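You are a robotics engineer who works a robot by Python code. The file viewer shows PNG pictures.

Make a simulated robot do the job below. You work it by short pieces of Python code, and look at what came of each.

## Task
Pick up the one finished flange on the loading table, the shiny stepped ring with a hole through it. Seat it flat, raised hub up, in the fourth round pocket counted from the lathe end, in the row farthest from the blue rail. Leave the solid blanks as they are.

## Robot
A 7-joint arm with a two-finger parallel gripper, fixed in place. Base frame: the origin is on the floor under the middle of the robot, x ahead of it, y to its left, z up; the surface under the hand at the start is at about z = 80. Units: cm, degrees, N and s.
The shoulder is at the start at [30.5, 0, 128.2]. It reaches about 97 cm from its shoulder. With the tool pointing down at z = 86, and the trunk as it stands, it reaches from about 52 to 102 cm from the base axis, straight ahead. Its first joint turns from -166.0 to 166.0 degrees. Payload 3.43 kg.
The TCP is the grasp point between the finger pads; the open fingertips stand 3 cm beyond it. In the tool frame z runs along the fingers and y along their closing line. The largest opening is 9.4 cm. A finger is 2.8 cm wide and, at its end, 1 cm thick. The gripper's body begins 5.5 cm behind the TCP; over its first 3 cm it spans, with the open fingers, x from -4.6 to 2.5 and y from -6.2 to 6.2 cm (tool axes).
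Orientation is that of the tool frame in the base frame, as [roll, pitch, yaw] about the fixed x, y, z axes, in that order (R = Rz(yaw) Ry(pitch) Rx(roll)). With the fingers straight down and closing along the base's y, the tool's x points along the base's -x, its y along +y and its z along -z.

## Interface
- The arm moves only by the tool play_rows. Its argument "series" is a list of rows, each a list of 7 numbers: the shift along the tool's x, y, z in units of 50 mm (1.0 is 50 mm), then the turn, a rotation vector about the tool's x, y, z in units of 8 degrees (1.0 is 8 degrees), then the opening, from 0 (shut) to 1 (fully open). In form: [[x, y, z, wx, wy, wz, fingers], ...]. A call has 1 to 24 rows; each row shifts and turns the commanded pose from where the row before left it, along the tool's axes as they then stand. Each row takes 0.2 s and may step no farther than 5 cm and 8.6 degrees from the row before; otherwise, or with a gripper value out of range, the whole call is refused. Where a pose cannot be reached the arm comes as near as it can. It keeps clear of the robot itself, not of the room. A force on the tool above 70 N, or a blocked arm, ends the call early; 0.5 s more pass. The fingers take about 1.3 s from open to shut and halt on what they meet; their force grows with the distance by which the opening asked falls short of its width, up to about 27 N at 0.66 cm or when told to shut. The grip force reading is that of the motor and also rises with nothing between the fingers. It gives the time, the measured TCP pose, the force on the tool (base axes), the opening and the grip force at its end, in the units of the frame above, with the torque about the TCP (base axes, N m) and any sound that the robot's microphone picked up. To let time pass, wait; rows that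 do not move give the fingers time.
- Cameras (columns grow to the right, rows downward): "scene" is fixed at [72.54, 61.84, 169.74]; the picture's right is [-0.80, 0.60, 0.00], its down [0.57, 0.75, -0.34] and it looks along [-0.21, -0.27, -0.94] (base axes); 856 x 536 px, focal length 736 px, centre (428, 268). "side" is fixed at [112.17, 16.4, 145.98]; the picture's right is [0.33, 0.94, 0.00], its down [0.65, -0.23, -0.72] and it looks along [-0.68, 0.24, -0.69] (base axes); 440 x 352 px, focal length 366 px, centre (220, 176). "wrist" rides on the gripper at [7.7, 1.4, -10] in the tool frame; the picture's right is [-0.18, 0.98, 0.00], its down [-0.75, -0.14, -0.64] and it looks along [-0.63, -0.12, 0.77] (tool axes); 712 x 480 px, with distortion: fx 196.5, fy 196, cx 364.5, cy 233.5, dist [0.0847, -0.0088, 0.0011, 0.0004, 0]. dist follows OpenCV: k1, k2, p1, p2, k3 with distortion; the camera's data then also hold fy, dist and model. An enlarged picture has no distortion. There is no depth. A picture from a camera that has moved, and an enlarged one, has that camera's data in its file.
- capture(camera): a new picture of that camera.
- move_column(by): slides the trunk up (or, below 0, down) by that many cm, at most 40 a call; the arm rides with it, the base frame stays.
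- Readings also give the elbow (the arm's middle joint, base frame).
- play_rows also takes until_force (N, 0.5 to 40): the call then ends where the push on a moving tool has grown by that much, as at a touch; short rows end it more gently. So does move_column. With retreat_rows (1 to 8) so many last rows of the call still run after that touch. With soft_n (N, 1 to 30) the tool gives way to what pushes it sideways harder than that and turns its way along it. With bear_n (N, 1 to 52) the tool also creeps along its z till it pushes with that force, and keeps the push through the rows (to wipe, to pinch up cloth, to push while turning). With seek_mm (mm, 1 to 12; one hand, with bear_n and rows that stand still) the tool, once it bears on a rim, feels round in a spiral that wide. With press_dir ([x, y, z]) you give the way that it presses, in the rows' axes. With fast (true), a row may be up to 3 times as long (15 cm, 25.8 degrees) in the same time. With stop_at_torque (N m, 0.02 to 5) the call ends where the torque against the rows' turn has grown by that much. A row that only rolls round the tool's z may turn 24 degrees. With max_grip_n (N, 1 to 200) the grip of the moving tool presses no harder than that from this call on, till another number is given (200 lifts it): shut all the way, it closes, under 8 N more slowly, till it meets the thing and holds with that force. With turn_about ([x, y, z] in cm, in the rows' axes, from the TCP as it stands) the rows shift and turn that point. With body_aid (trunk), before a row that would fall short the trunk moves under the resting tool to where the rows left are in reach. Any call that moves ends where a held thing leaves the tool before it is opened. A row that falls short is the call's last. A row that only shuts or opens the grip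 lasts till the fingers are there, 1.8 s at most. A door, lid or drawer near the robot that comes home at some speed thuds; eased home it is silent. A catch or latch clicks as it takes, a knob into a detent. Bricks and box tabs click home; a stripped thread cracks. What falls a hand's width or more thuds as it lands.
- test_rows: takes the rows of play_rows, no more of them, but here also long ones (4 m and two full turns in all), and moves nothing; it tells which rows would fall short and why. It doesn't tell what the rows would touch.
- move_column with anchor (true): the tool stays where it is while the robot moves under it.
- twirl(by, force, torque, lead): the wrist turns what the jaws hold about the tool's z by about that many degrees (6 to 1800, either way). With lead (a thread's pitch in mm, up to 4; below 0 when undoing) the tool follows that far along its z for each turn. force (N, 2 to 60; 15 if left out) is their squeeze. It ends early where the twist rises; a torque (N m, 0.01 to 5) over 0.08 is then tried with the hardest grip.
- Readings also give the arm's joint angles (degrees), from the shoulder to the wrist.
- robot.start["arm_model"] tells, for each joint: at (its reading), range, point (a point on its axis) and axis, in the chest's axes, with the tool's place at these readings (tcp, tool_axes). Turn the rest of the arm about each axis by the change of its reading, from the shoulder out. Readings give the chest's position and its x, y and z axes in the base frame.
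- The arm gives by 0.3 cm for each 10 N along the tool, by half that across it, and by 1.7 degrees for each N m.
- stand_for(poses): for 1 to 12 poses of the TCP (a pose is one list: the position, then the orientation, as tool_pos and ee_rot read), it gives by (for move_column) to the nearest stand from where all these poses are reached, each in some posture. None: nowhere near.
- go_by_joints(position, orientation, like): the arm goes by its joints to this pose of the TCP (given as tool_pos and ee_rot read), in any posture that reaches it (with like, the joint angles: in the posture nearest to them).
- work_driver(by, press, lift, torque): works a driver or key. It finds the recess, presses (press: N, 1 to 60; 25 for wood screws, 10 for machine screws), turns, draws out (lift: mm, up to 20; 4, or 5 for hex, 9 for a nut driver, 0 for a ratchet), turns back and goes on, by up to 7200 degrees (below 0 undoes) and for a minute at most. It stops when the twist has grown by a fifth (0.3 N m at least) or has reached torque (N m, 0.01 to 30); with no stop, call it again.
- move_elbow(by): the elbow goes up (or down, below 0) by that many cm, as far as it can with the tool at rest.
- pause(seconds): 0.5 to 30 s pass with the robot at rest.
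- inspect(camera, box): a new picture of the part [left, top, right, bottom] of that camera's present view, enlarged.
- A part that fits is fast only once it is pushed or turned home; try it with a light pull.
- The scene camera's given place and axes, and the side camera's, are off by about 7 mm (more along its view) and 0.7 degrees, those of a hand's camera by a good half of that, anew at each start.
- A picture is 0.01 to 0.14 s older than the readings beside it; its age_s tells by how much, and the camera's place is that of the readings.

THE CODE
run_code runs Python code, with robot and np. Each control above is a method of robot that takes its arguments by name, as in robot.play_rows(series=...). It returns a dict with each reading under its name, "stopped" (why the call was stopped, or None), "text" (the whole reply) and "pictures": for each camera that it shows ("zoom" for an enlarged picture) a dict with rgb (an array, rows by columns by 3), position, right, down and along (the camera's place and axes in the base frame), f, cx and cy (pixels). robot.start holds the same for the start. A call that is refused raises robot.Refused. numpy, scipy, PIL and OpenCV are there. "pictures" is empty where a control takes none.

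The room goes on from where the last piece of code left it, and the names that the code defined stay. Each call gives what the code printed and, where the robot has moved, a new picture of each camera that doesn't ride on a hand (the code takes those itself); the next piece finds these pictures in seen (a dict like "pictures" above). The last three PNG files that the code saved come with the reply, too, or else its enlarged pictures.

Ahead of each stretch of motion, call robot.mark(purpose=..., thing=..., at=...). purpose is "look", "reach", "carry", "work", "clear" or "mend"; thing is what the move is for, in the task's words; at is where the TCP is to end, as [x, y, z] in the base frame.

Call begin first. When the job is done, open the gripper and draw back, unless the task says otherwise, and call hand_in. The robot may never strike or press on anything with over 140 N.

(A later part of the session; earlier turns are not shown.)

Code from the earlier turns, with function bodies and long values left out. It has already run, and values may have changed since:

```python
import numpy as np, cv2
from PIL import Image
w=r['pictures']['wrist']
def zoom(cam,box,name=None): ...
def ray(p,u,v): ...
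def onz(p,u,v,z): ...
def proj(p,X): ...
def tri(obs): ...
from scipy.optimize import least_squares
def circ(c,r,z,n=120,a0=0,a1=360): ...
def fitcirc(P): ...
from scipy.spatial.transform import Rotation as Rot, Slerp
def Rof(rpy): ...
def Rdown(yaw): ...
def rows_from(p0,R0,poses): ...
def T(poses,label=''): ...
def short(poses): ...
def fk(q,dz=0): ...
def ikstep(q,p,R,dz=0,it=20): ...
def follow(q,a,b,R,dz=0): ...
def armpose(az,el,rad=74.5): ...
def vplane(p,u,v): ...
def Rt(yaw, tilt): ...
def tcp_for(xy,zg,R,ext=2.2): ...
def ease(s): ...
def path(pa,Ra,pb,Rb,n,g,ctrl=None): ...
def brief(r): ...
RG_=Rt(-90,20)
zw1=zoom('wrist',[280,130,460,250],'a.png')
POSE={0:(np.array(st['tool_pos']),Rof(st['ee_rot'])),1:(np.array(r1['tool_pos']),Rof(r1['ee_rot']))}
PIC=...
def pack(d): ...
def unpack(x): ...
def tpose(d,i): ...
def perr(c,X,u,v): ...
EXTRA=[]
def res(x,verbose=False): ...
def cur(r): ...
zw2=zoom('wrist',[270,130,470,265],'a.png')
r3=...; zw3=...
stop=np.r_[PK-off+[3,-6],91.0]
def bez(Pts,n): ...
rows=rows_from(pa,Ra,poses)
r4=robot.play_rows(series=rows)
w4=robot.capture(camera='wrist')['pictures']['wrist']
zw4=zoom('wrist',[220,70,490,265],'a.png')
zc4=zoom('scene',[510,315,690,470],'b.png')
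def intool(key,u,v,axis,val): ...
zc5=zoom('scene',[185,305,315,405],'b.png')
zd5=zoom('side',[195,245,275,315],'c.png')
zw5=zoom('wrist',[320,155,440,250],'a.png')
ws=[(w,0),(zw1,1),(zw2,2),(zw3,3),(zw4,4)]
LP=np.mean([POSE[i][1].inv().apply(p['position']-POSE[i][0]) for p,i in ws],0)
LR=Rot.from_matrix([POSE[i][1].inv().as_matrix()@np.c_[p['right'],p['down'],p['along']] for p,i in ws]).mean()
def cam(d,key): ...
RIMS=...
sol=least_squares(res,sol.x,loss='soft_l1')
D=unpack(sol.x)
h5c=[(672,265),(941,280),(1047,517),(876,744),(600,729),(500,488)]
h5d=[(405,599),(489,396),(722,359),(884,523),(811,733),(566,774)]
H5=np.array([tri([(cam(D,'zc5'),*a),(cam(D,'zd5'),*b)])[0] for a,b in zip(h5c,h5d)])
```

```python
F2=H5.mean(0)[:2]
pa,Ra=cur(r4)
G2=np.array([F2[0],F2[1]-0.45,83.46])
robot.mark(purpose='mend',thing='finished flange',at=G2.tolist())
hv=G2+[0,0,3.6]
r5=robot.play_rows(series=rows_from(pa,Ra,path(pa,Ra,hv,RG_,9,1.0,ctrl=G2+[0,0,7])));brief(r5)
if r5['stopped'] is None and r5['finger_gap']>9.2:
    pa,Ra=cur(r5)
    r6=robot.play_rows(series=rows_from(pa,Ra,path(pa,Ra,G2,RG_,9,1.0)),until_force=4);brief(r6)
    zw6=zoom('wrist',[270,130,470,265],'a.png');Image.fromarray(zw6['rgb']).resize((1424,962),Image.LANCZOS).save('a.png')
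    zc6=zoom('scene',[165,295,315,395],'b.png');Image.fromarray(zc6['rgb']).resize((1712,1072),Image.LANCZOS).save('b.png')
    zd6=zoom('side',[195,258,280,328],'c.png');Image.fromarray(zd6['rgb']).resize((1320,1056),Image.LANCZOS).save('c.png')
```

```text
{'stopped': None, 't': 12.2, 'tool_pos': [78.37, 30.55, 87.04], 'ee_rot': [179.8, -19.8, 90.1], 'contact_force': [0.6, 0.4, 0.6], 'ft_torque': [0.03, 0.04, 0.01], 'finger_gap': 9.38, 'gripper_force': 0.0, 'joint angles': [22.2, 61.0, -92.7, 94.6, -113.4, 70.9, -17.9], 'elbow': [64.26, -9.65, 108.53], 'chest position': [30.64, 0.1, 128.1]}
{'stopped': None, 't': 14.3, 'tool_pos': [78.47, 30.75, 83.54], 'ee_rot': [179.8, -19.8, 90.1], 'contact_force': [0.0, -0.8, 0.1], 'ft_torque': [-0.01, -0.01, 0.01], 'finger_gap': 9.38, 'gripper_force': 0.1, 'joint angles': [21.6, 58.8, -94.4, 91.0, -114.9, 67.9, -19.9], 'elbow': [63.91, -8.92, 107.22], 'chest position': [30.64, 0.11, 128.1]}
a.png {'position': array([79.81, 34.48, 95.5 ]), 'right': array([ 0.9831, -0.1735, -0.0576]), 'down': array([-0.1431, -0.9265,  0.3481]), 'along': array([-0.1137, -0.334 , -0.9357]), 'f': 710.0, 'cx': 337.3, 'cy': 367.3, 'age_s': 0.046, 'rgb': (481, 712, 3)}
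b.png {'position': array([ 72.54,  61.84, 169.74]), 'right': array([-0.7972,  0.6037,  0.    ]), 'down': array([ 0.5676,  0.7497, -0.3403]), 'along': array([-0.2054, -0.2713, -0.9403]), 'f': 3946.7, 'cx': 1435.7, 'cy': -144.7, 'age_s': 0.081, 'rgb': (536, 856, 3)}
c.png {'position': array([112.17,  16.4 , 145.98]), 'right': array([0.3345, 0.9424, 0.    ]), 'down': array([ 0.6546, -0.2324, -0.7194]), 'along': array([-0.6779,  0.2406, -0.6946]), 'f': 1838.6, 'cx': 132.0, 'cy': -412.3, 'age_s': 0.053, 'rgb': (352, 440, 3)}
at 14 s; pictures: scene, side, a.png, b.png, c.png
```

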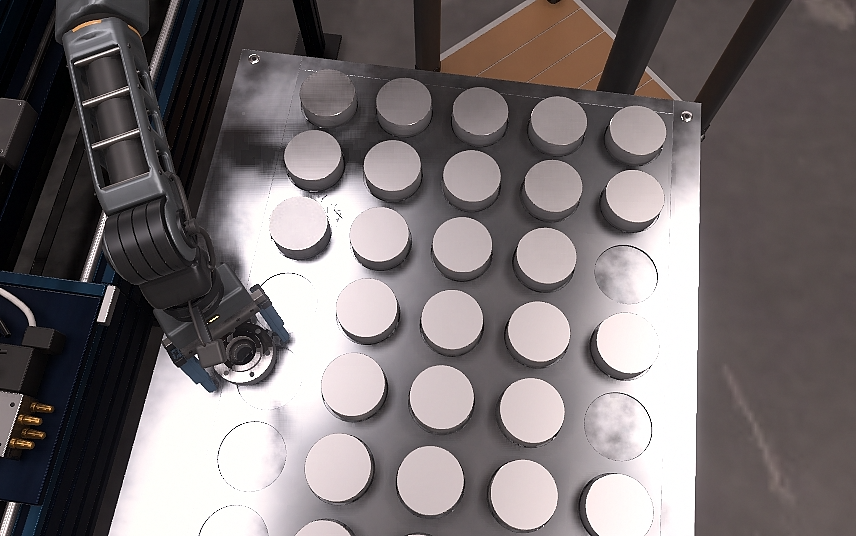

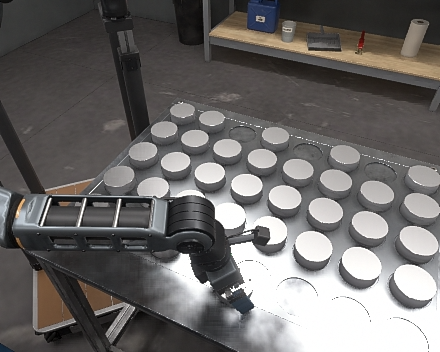

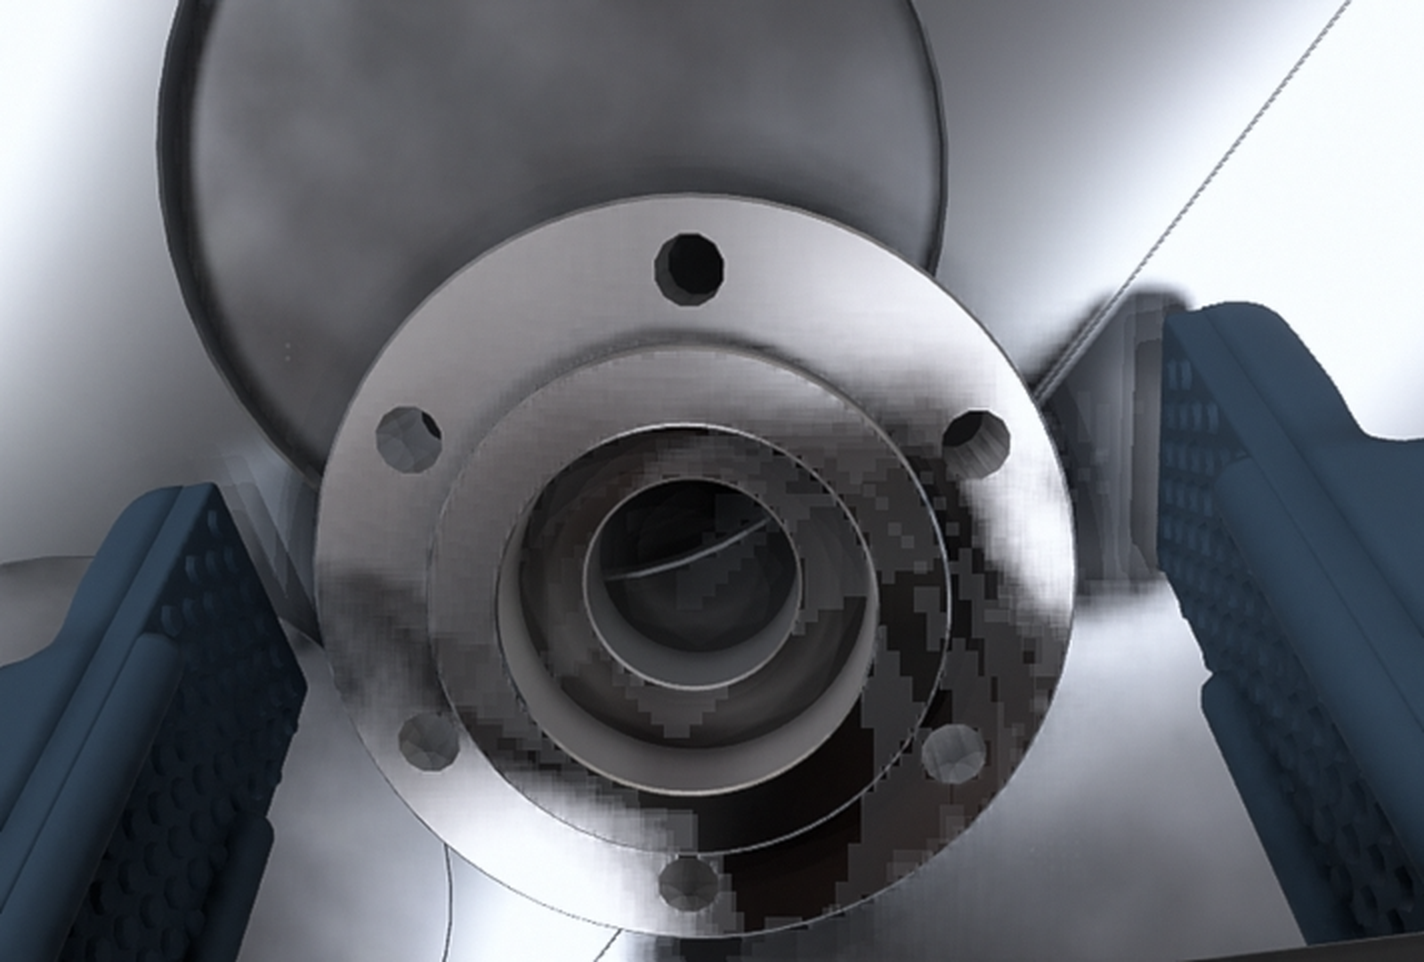

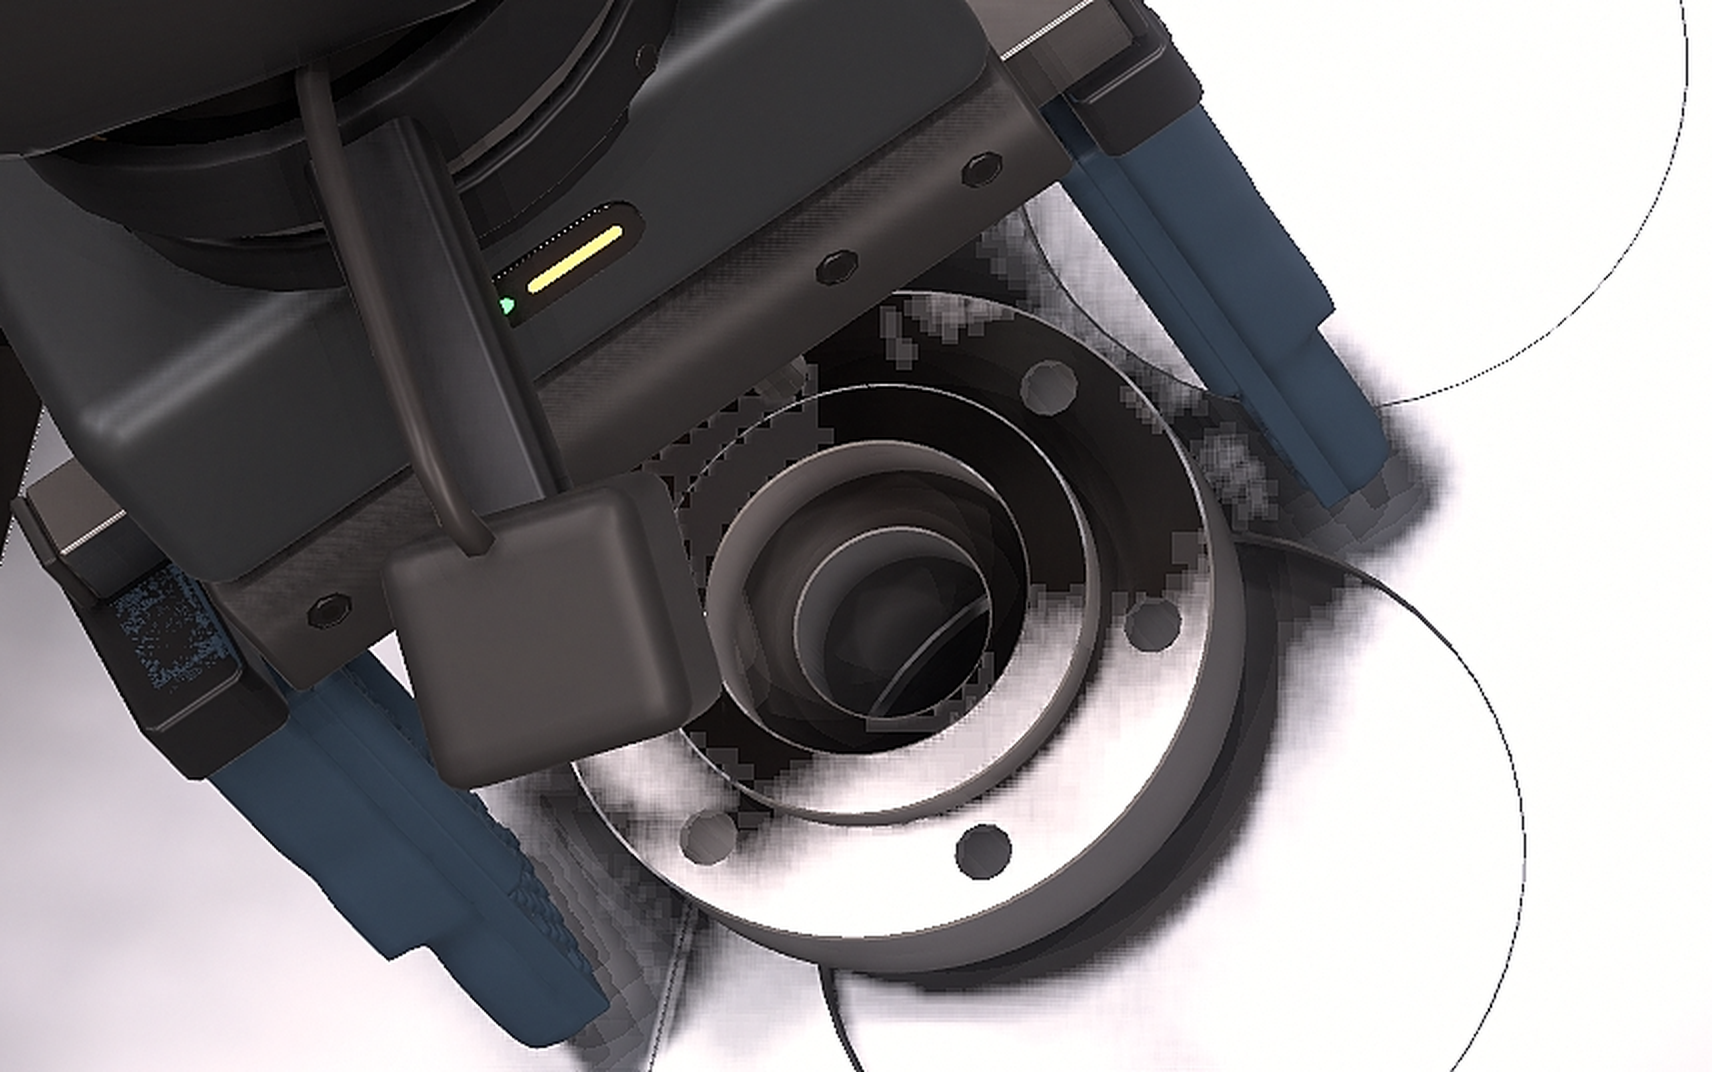

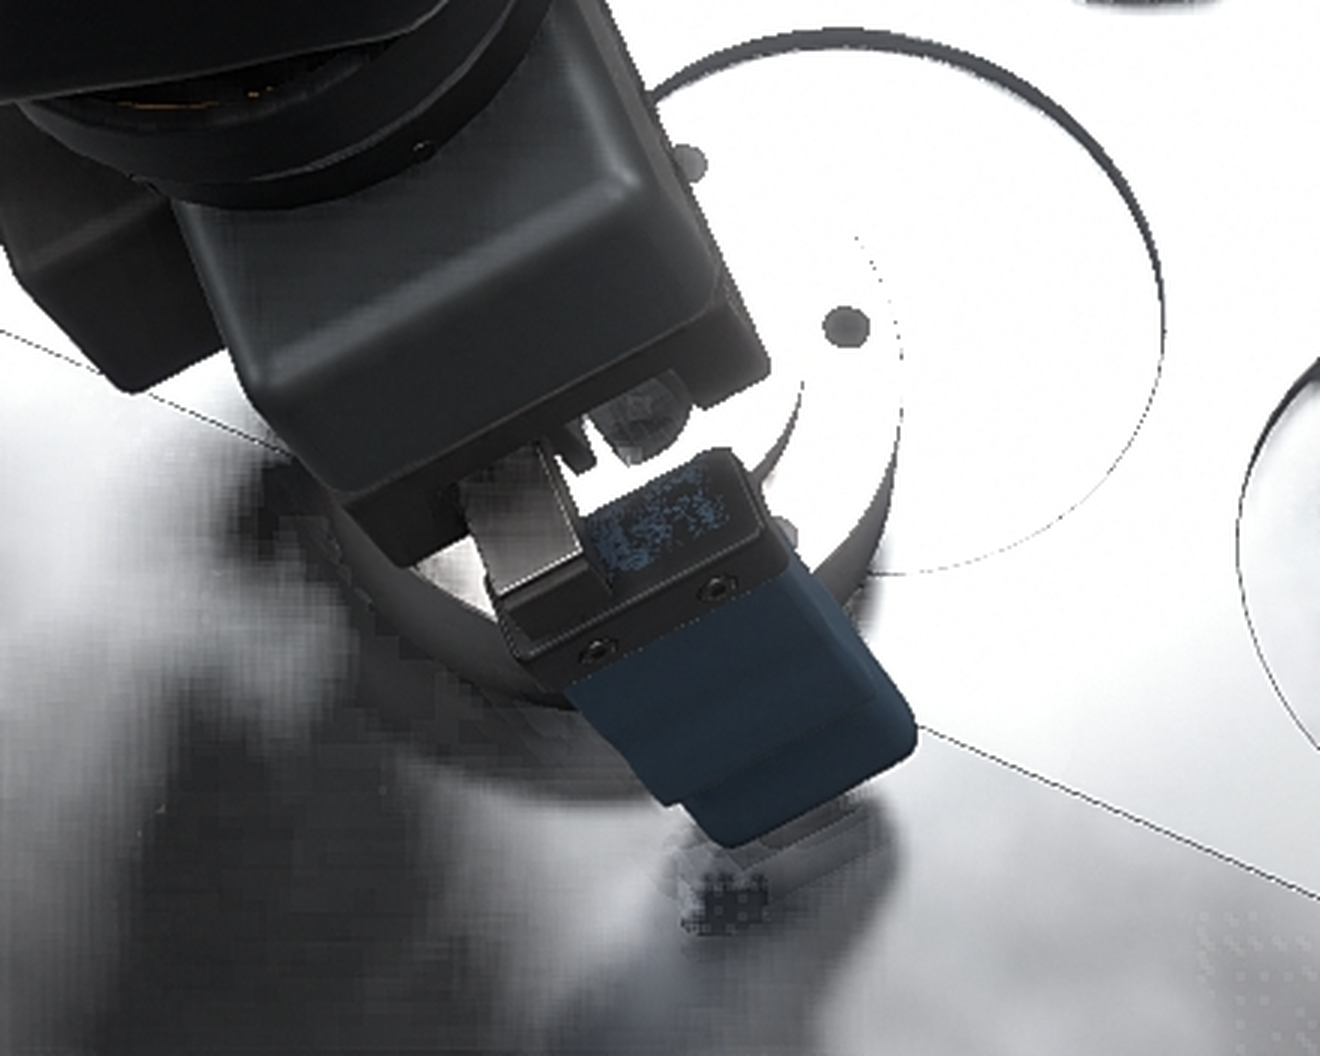

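```python
def toolcam(pic,s):
    e=D['wrist'];A=(Rot.from_rotvec(e[3:],degrees=True)*LR).as_matrix()
    return dict(position=LP+e[:3],right=A[:,0],down=A[:,1],along=A[:,2],f=pic['f']*s,cx=pic['cx']*s,cy=pic['cy']*s)
def flange_in_tool(pic,pts,s=2):
    c=toolcam(pic,s)
    def model(x):
        a=np.radians(x[3]-60*np.arange(6));L=np.c_[3.12*np.cos(a),3.12*np.sin(a),np.zeros(6)]
        return RG_.inv().apply(Rot.from_rotvec([x[4],x[5],0],degrees=True).apply(L)+x[:3])
    idx=[i for i,p in enumerate(pts) if p is not None]
    so=least_squares(lambda x:(proj(c,model(x))[idx]-np.array([pts[i] for i in idx])).ravel(),[0,.4,-1.6,-99,0,0])
    return so.x.round(2),np.abs(so.fun).max().round(1)
print('grip1',flange_in_tool(zw3,[(712,873),(453,742),(421,449),(687,270),(975,429),(967,733)]))
print('now',flange_in_tool(zw6,[(688,884),(429,742),(408,439),(689,269),(976,443),(953,753)]))
robot.mark(purpose='mend',thing='finished flange',at=[float(x) for x in np.array(r6['tool_pos'])+[0,0,1.2]])
r7=robot.play_rows(series=[[0,0,0,0,0,0,0]]);brief(r7)
zw7=robot.inspect(camera='wrist',box=[270,130,470,265])['pictures']['zoom'];Image.fromarray(zw7['rgb']).resize((1424,962),Image.LANCZOS).save('a.png')
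pa,Ra=cur(r7)
r8=robot.play_rows(series=rows_from(pa,Ra,path(pa,Ra,pa+[0,0,1.2],Ra,4,0.0))+[[0]*7]*3);print(r8['text'])
zw8=robot.inspect(camera='wrist',box=[270,130,470,265])['pictures']['zoom'];Image.fromarray(zw8['rgb']).resize((1424,962),Image.LANCZOS).save('b.png')
```

```text
grip1 (array([  0.  ,   0.43,  -1.97, -97.44,   0.19,  -0.28]), np.float64(0.9))
now (array([-9.000e-02,  4.700e-01, -1.640e+00, -9.999e+01,  1.300e-01,
        2.500e-01]), np.float64(0.5))
{'stopped': None, 't': 15.6, 'tool_pos': [78.44, 30.71, 83.58], 'ee_rot': [179.6, -20.1, 90.1], 'contact_force': [0.7, 0.1, 0.0], 'ft_torque': [-0.01, -0.04, -0.04], 'finger_gap': 7.49, 'gripper_force': 27.4, 'joint angles': [21.9, 58.7, -94.5, 91.3, -115.1, 67.6, -19.9], 'elbow': [63.69, -9.23, 106.76], 'chest position': [30.64, 0.1, 128.1]}
t: 17.1
tool_pos: [78.47, 30.56, 84.59]
ee_rot: [179.6, -20.1, 90.1]
contact_force: [1.0, -0.9, -1.4]
mean force: [0.34, -0.23, -1.55]
ft_torque: [-0.02, -0.02, 0.0]
finger_gap: 7.49
gripper_force: 26.9
joint angles: [22.0, 59.0, -93.3, 92.5, -115.0, 69.3, -19.6]
elbow: [64.05, -9.51, 107.0]
joints allow a turn about the tool's z of: [210.0, -160.0]
trunk travel left (down, up): [-39.7, 9.3]
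chest position: [30.64, 0.11, 128.04]
chest axes: [[1.0, 0.0, -0.0017], [0.0, 1.0, -0.0004], [0.0017, 0.0004, 1.0]]
at 17 s; pictures: scene, side, a.png, b.png
```

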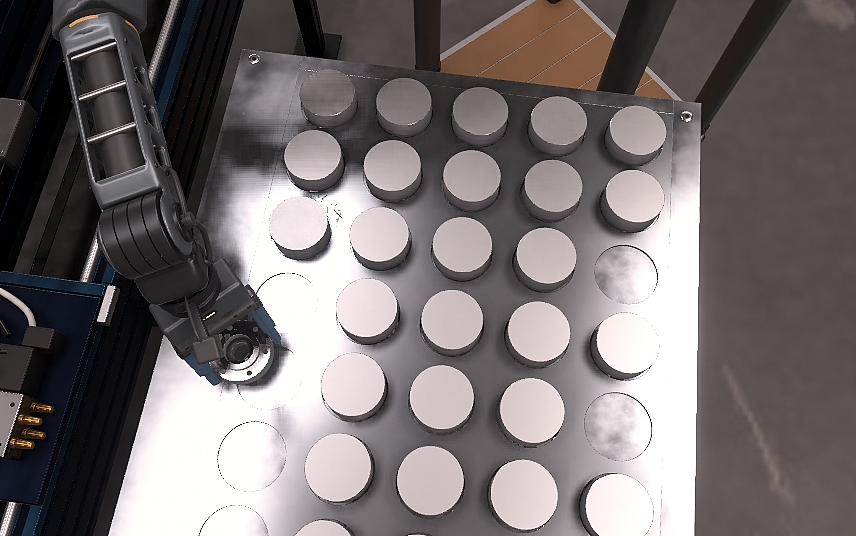

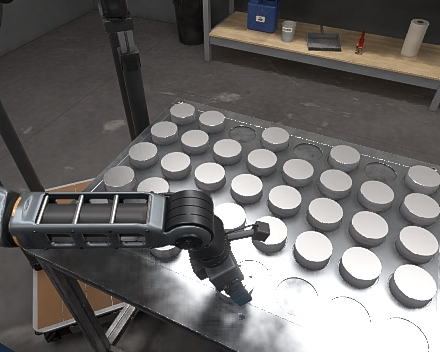

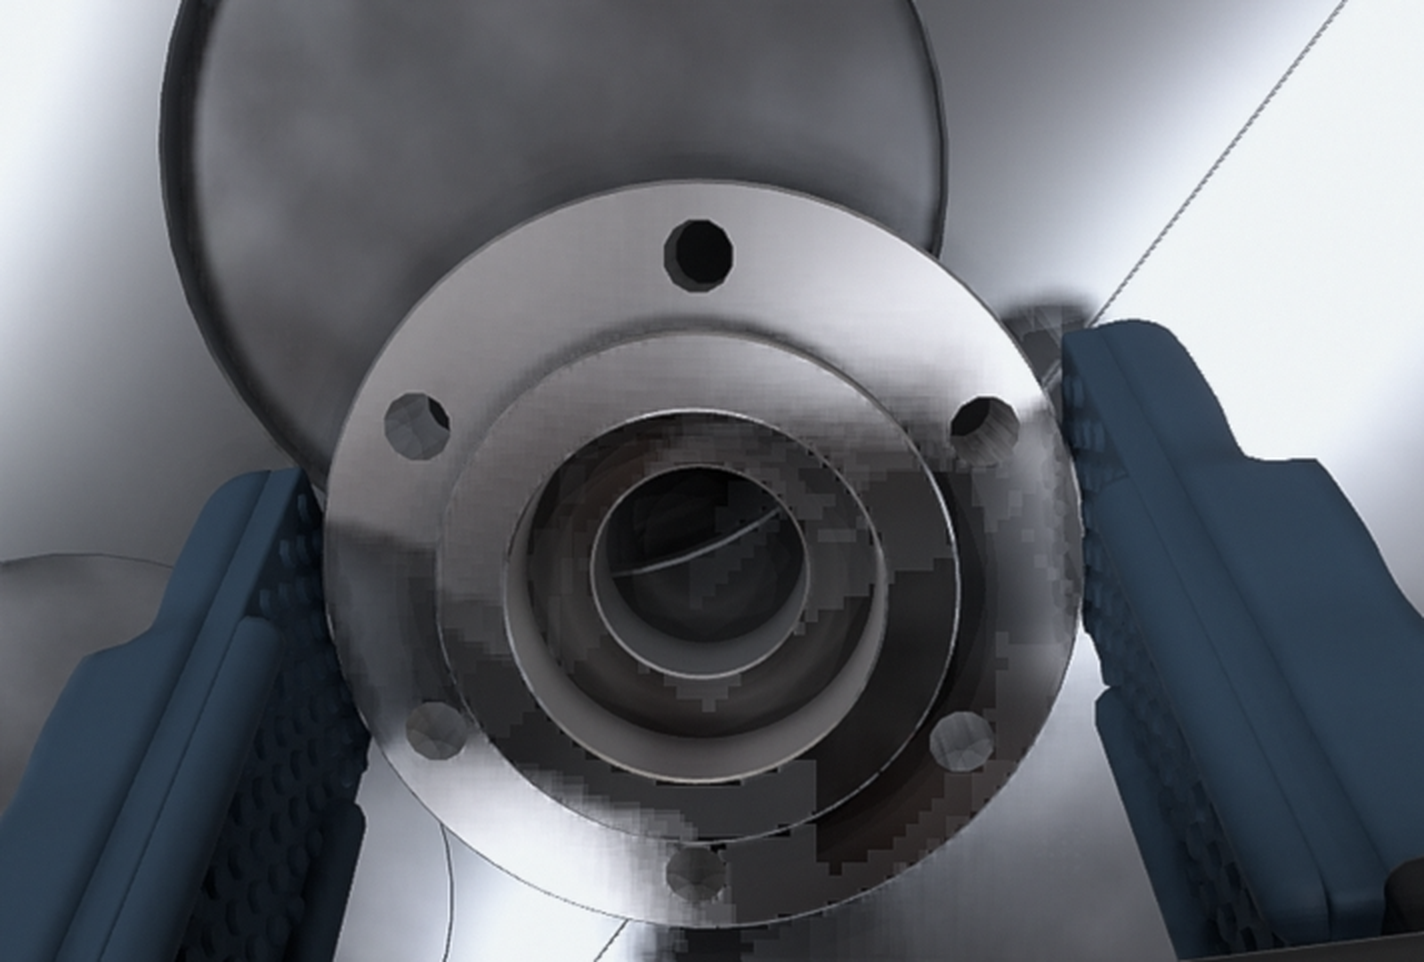

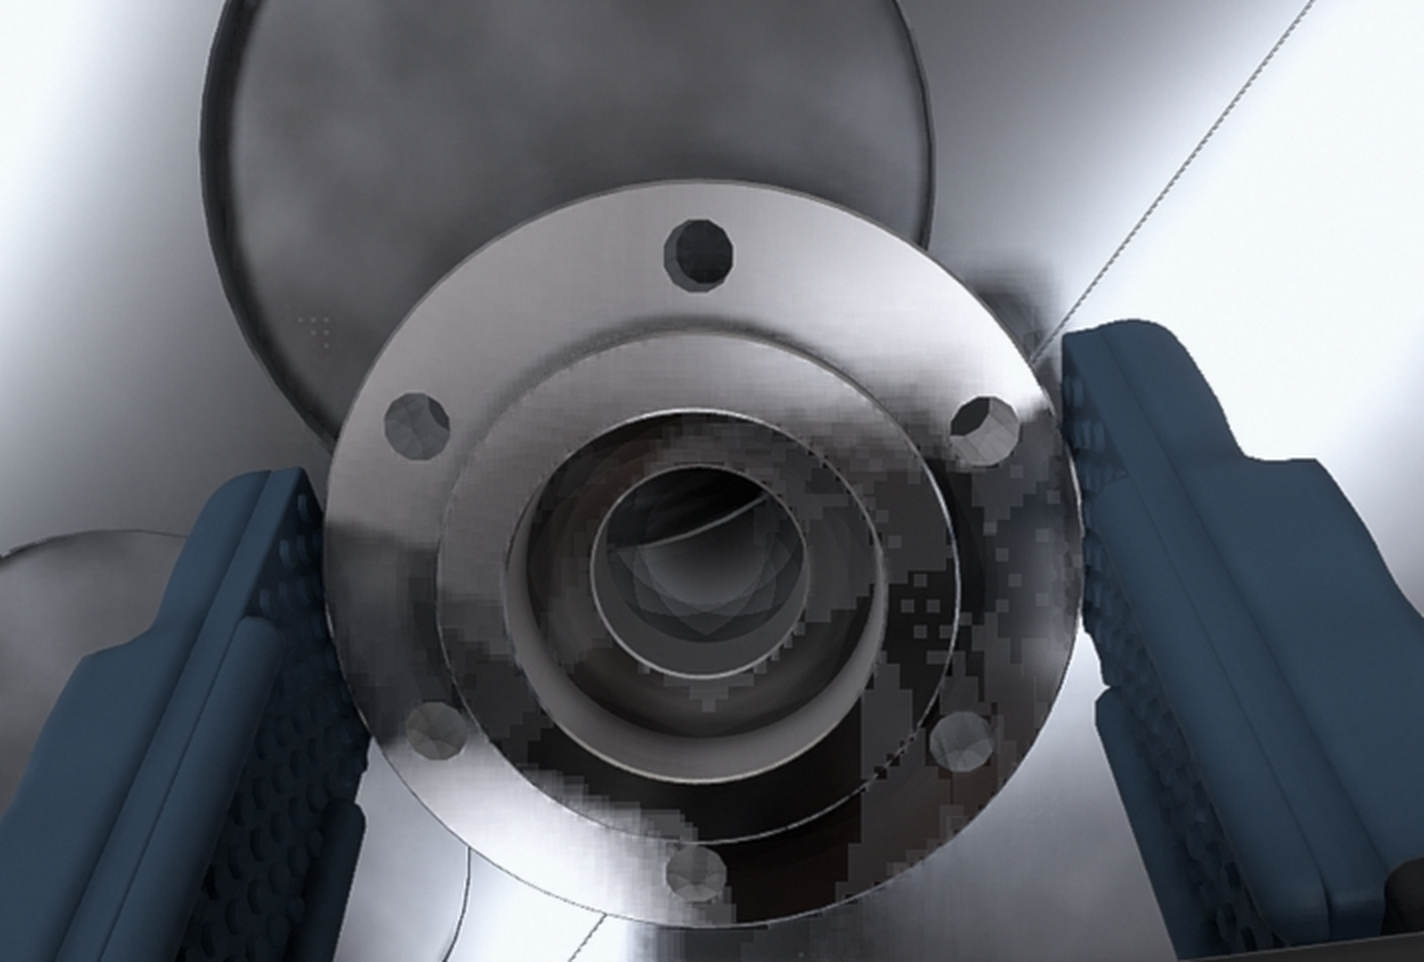

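```python
hold=[(696,874),(436,731),(417,426),(698,255),(985,431),(961,741)]
fx=flange_in_tool(zw8,hold);print(fx)
pa,Ra=cur(r8)
PK=D['f5'].copy(); off=np.array([fx[0][0],fx[0][1]])
stop=np.r_[PK-off+[3,-6],89.8]
W=bez([pa,pa+[0,0,6.5],pa+[0,0,7],[66,44,90.5],stop],24)
print(W[:9].round(1))
poses=[(p,Ra,0.0) for p in W]
rows=rows_from(pa,Ra,poses)
t=robot.test_rows(series=rows_from(pa,Ra,poses[1::2]+[(np.r_[PK-off,88],Ra,0),(np.r_[PK-off,83],Ra,0)]))['text'];print(t)
if t.startswith('every'):
    robot.mark(purpose='carry',thing='finished flange',at=[float(x) for x in stop])
    r9=robot.play_rows(series=rows);brief(r9)
    w9=robot.capture(camera='wrist')['pictures']['wrist']
    Image.fromarray(w9['rgb']).resize((1424,960),Image.LANCZOS).save('w.png')
    zw9=zoom('wrist',[220,70,490,265],'a.png');Image.fromarray(zw9['rgb']).resize((1424,962),Image.LANCZOS).save('a.png')
    zc9=zoom('scene',[510,315,690,470],'b.png');Image.fromarray(zc9['rgb']).resize((1712,1072),Image.LANCZOS).save('b.png')
```

```text
(array([ 1.0000e-02,  5.7000e-01, -1.6800e+00, -1.0004e+02, -1.8000e-01,
        5.1000e-01]), np.float64(0.7))
[[78.5 30.6 84.8]
 [78.5 30.6 85.4]
 [78.4 30.6 86.4]
 [78.3 30.7 87.8]
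 [77.6 31.5 89.3]
 [76.2 33.  90.2]
 [74.5 34.7 90.5]
 [72.8 36.5 90.7]
 [71.2 38.2 90.7]]
every row is in reach
{'stopped': None, 't': 22.3, 'tool_pos': [50.4, 58.83, 90.14], 'ee_rot': [179.7, -20.1, 90.2], 'contact_force': [-0.2, -0.1, -2.1], 'ft_torque': [-0.02, 0.0, 0.01], 'finger_gap': 7.49, 'gripper_force': 27.2, 'joint angles': [-23.3, 60.3, -85.8, 92.5, -128.1, 76.6, 23.9], 'elbow': [61.56, 17.58, 108.41], 'chest position': [30.7, 0.05, 128.01]}
a.png {'position': array([ 51.79,  62.63, 102.06]), 'right': array([ 0.9834, -0.1727, -0.056 ]), 'down': array([-0.1435, -0.9282,  0.3433]), 'along': array([-0.1112, -0.3295, -0.9376]), 'f': 503.1, 'cx': 378.2, 'cy': 400.4, 'age_s': 0.018, 'rgb': (481, 712, 3)}
b.png {'position': array([ 72.54,  61.84, 169.74]), 'right': array([-0.7972,  0.6037,  0.    ]), 'down': array([ 0.5676,  0.7497, -0.3403]), 'along': array([-0.2054, -0.2713, -0.9403]), 'f': 2546.3, 'cx': -166.8, 'cy': -162.5, 'age_s': 0.054, 'rgb': (536, 856, 3)}
at 22 s; pictures: scene, side, w.png, a.png, b.png
```

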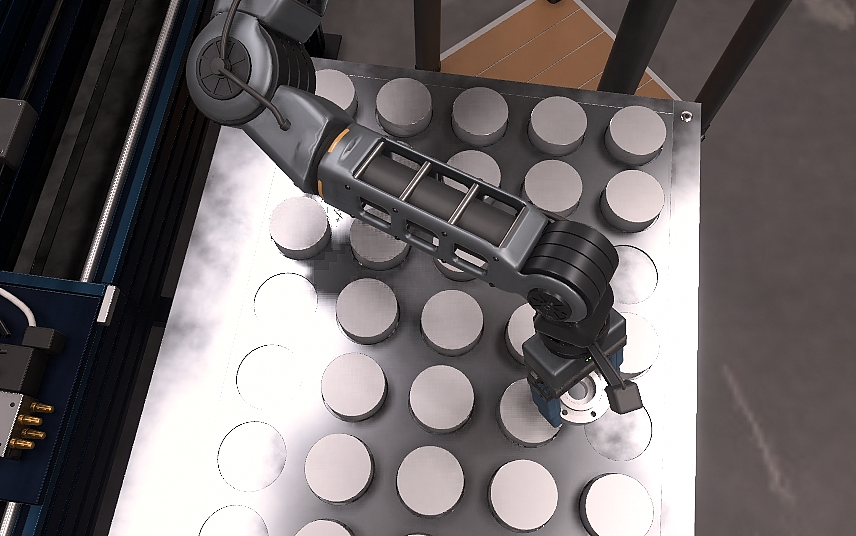

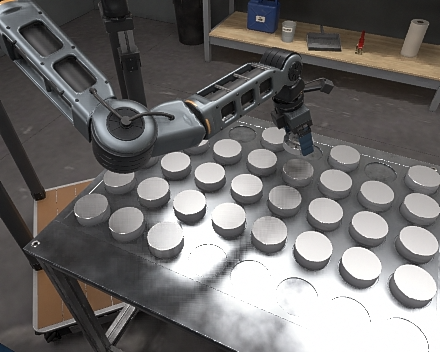

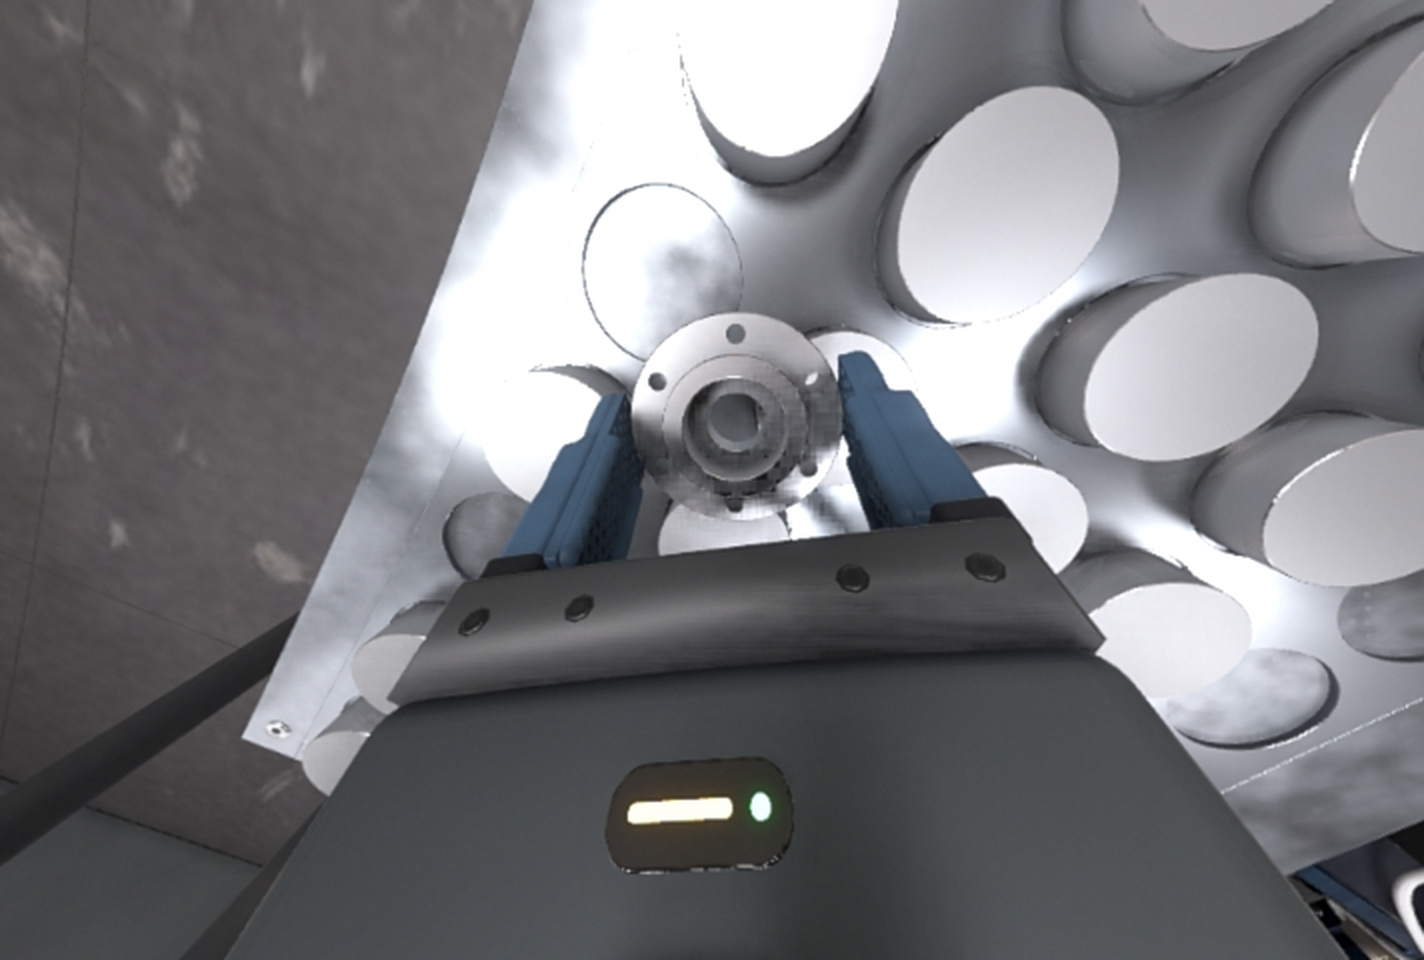

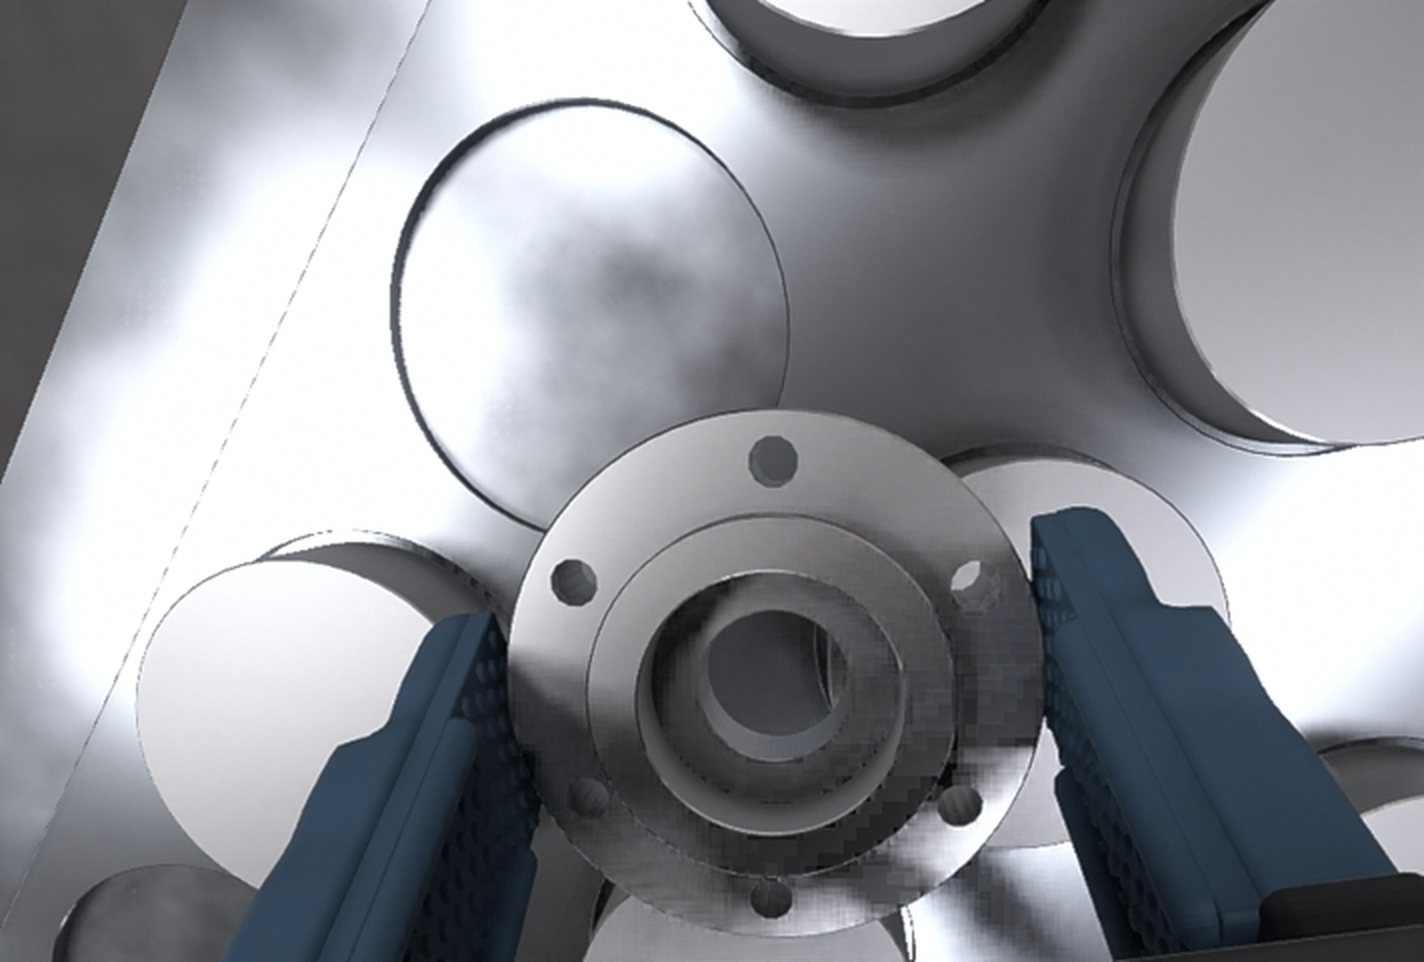

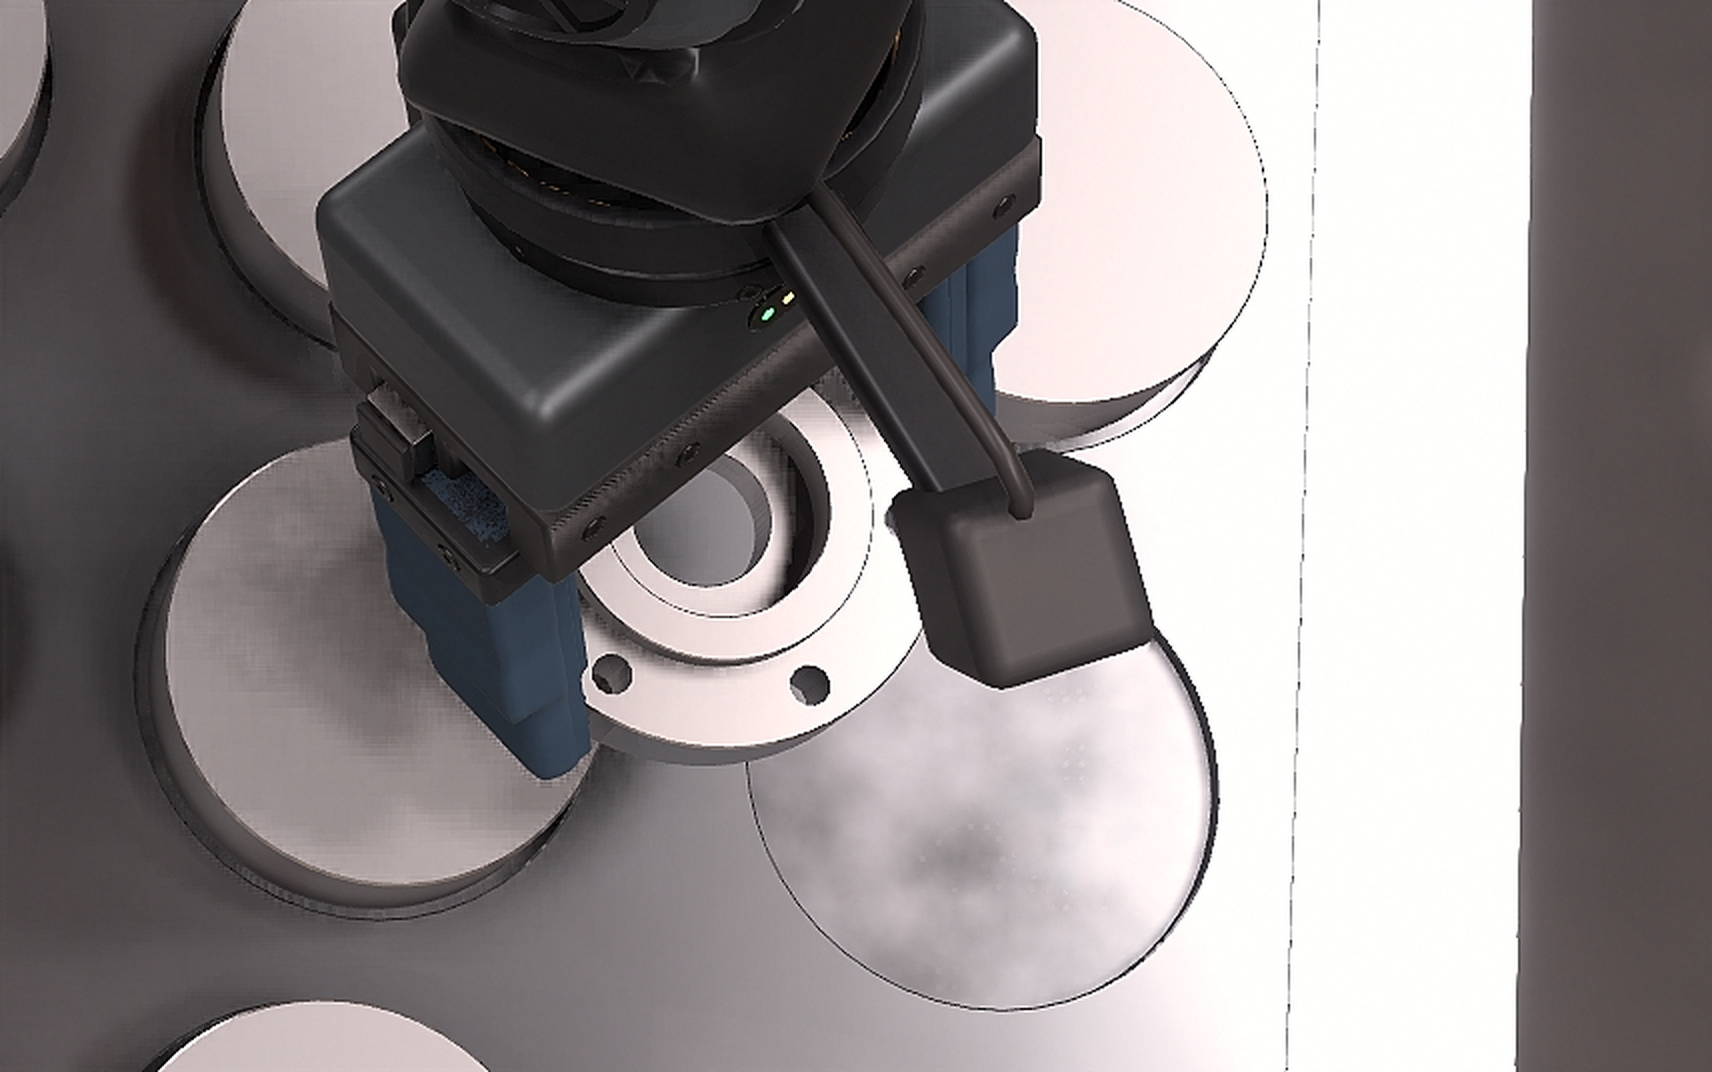

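```python
POSE[5]=cur(r9)
PIC.update({'zw9':(zw9,'wrist',5,2),'zc9':(zc9,'scene',5,2)})
h9=[(771,899),(588,797),(574,582),(773,461),(975,584),(960,805)]
fx=flange_in_tool(zw9,h9);print('flange in hand',fx)
rim9=[(390,300),(585,98),(789,330),(440,162),(735,180),(440,455),(540,529),(779,400)]
RIMS+=[('zw9','f5',rim9),('zc9','f5',[(747,765),(1000,1010),(1219,795),(820,928),(1160,947),(1180,668)])]
def held(d,C,add):
    p,R=tpose(d,5);x=fx[0]
    for j,(u,v) in ((3,(810,685)),(4,(612,674))):
        a=np.radians(x[3]-60*j);L=np.array([3.12*np.cos(a),3.12*np.sin(a),0])+x[:3]
        add(('held',j),perr(C['zc9'],p+R.apply(RG_.inv().apply(L)),u,v),.05)
EXTRA[:]=[held]
sol=least_squares(res,sol.x,loss='soft_l1');D=unpack(sol.x)
for k in ('tz','pr','f5','e5','wrist'): print(k,D[k].round(2))
c=cam(D,'zw9');print('wrist only',fitcirc([onz(c,u,v,D['tz'][0]) for u,v in rim9]))
p,R=tpose(D,5);fc=p+R.apply(RG_.inv().apply(fx[0][:3]));print('flange top centre',fc,'move',D['f5']-fc[:2], 'tilt',(R*RG_.inv()).as_rotvec(degrees=True))
held(D,{k:cam(D,k) for k in PIC},lambda l,e,s:print(l,e))
```

```text
flange in hand (array([  0.  ,   0.58,  -1.71, -99.92,  -0.78,   0.15]), np.float64(0.4))
tz [79.98]
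pr [4.06]
f5 [47.28 65.34]
e5 [ 0.04 -0.04  0.01  0.02 -0.03 -0.03]
wrist [ 0.14 -0.11  0.06  0.23 -0.14  0.19]
wrist only (array([47.27751876, 65.33743241]), np.float64(4.060540879277916), np.float64(0.035655505698954926))
flange top centre [50.44738062 59.36946936 88.4365144 ] move [-3.16606896  5.97356438] tilt [ 0.11717384 -0.31627883  0.0678549 ]
('held', 3) [0.00623018 0.00805445]
('held', 4) [-0.00122005  0.01775114]
at 22 s; pictures: none, as the robot has not moved
```

```python
pa,Ra=cur(r9)
mv=D['f5']-fc[:2]
tg=pa+np.r_[mv,-5.8]
W=bez([pa,pa+np.r_[mv*0.8,0],tg+[0,0,5],tg],12);print(W.round(1))
rows=rows_from(pa,Ra,[(p,Ra,0.0) for p in W])
t=robot.test_rows(series=rows+rows_from(tg,Ra,[(tg-[0,0,1.5],Ra,0)]))['text'];print(t)
if t.startswith('every'):
    robot.mark(purpose='carry',thing='finished flange',at=[float(x) for x in tg])
    r10=robot.play_rows(series=rows);brief(r10);print(tg)
    zw10=zoom('wrist',[270,120,470,265],'a.png');Image.fromarray(zw10['rgb']).resize((1424,962),Image.LANCZOS).save('a.png')
    zc10=zoom('scene',[560,375,690,475],'b.png');Image.fromarray(zc10['rgb']).resize((1712,1072),Image.LANCZOS).save('b.png')
    zd10=zoom('side',[275,120,345,176],'c.png');Image.fromarray(zd10['rgb']).resize((1320,1056),Image.LANCZOS).save('c.png')
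```

```text
[[50.3 59.  90.1]
 [50.  59.5 90.1]
 [49.6 60.4 90.1]
 [49.  61.5 90. ]
 [48.5 62.5 89.8]
 [48.  63.4 89.3]
 [47.6 64.2 88.4]
 [47.4 64.6 87.3]
 [47.3 64.7 86.1]
 [47.2 64.8 85.1]
 [47.2 64.8 84.5]
 [47.2 64.8 84.3]]
every row is in reach
{'stopped': None, 't': 25.1, 'tool_pos': [47.22, 64.8, 84.25], 'ee_rot': [179.6, -20.1, 90.2], 'contact_force': [0.2, 0.3, -1.6], 'ft_torque': [-0.01, -0.04, 0.02], 'finger_gap': 7.49, 'gripper_force': 27.2, 'joint angles': [-35.3, 58.8, -84.9, 76.2, -129.4, 68.5, 22.5], 'elbow': [56.8, 23.27, 107.63], 'chest position': [30.69, 0.07, 128.02]}
[47.23393104 64.80356438 84.34      ]
a.png {'position': array([48.59, 68.64, 96.28]), 'right': array([ 0.9834, -0.1725, -0.0565]), 'down': array([-0.143 , -0.9279,  0.3443]), 'along': array([-0.1118, -0.3304, -0.9372]), 'f': 663.3, 'cx': 338.5, 'cy': 374.7, 'age_s': 0.042, 'rgb': (481, 712, 3)}
b.png {'position': array([ 72.54,  61.84, 169.74]), 'right': array([-0.7972,  0.6037,  0.    ]), 'down': array([ 0.5676,  0.7497, -0.3403]), 'along': array([-0.2054, -0.2713, -0.9403]), 'f': 3946.7, 'cx': -627.9, 'cy': -573.5, 'age_s': 0.111, 'rgb': (536, 856, 3)}
c.png {'position': array([112.17,  16.4 , 145.98]), 'right': array([0.3345, 0.9424, 0.    ]), 'down': array([ 0.6546, -0.2324, -0.7194]), 'along': array([-0.6779,  0.2406, -0.6946]), 'f': 2298.3, 'cx': -345.7, 'cy': 352.0, 'age_s': 0.083, 'rgb': (352, 440, 3)}
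at 25 s; pictures: scene, side, a.png, b.png, c.png
```

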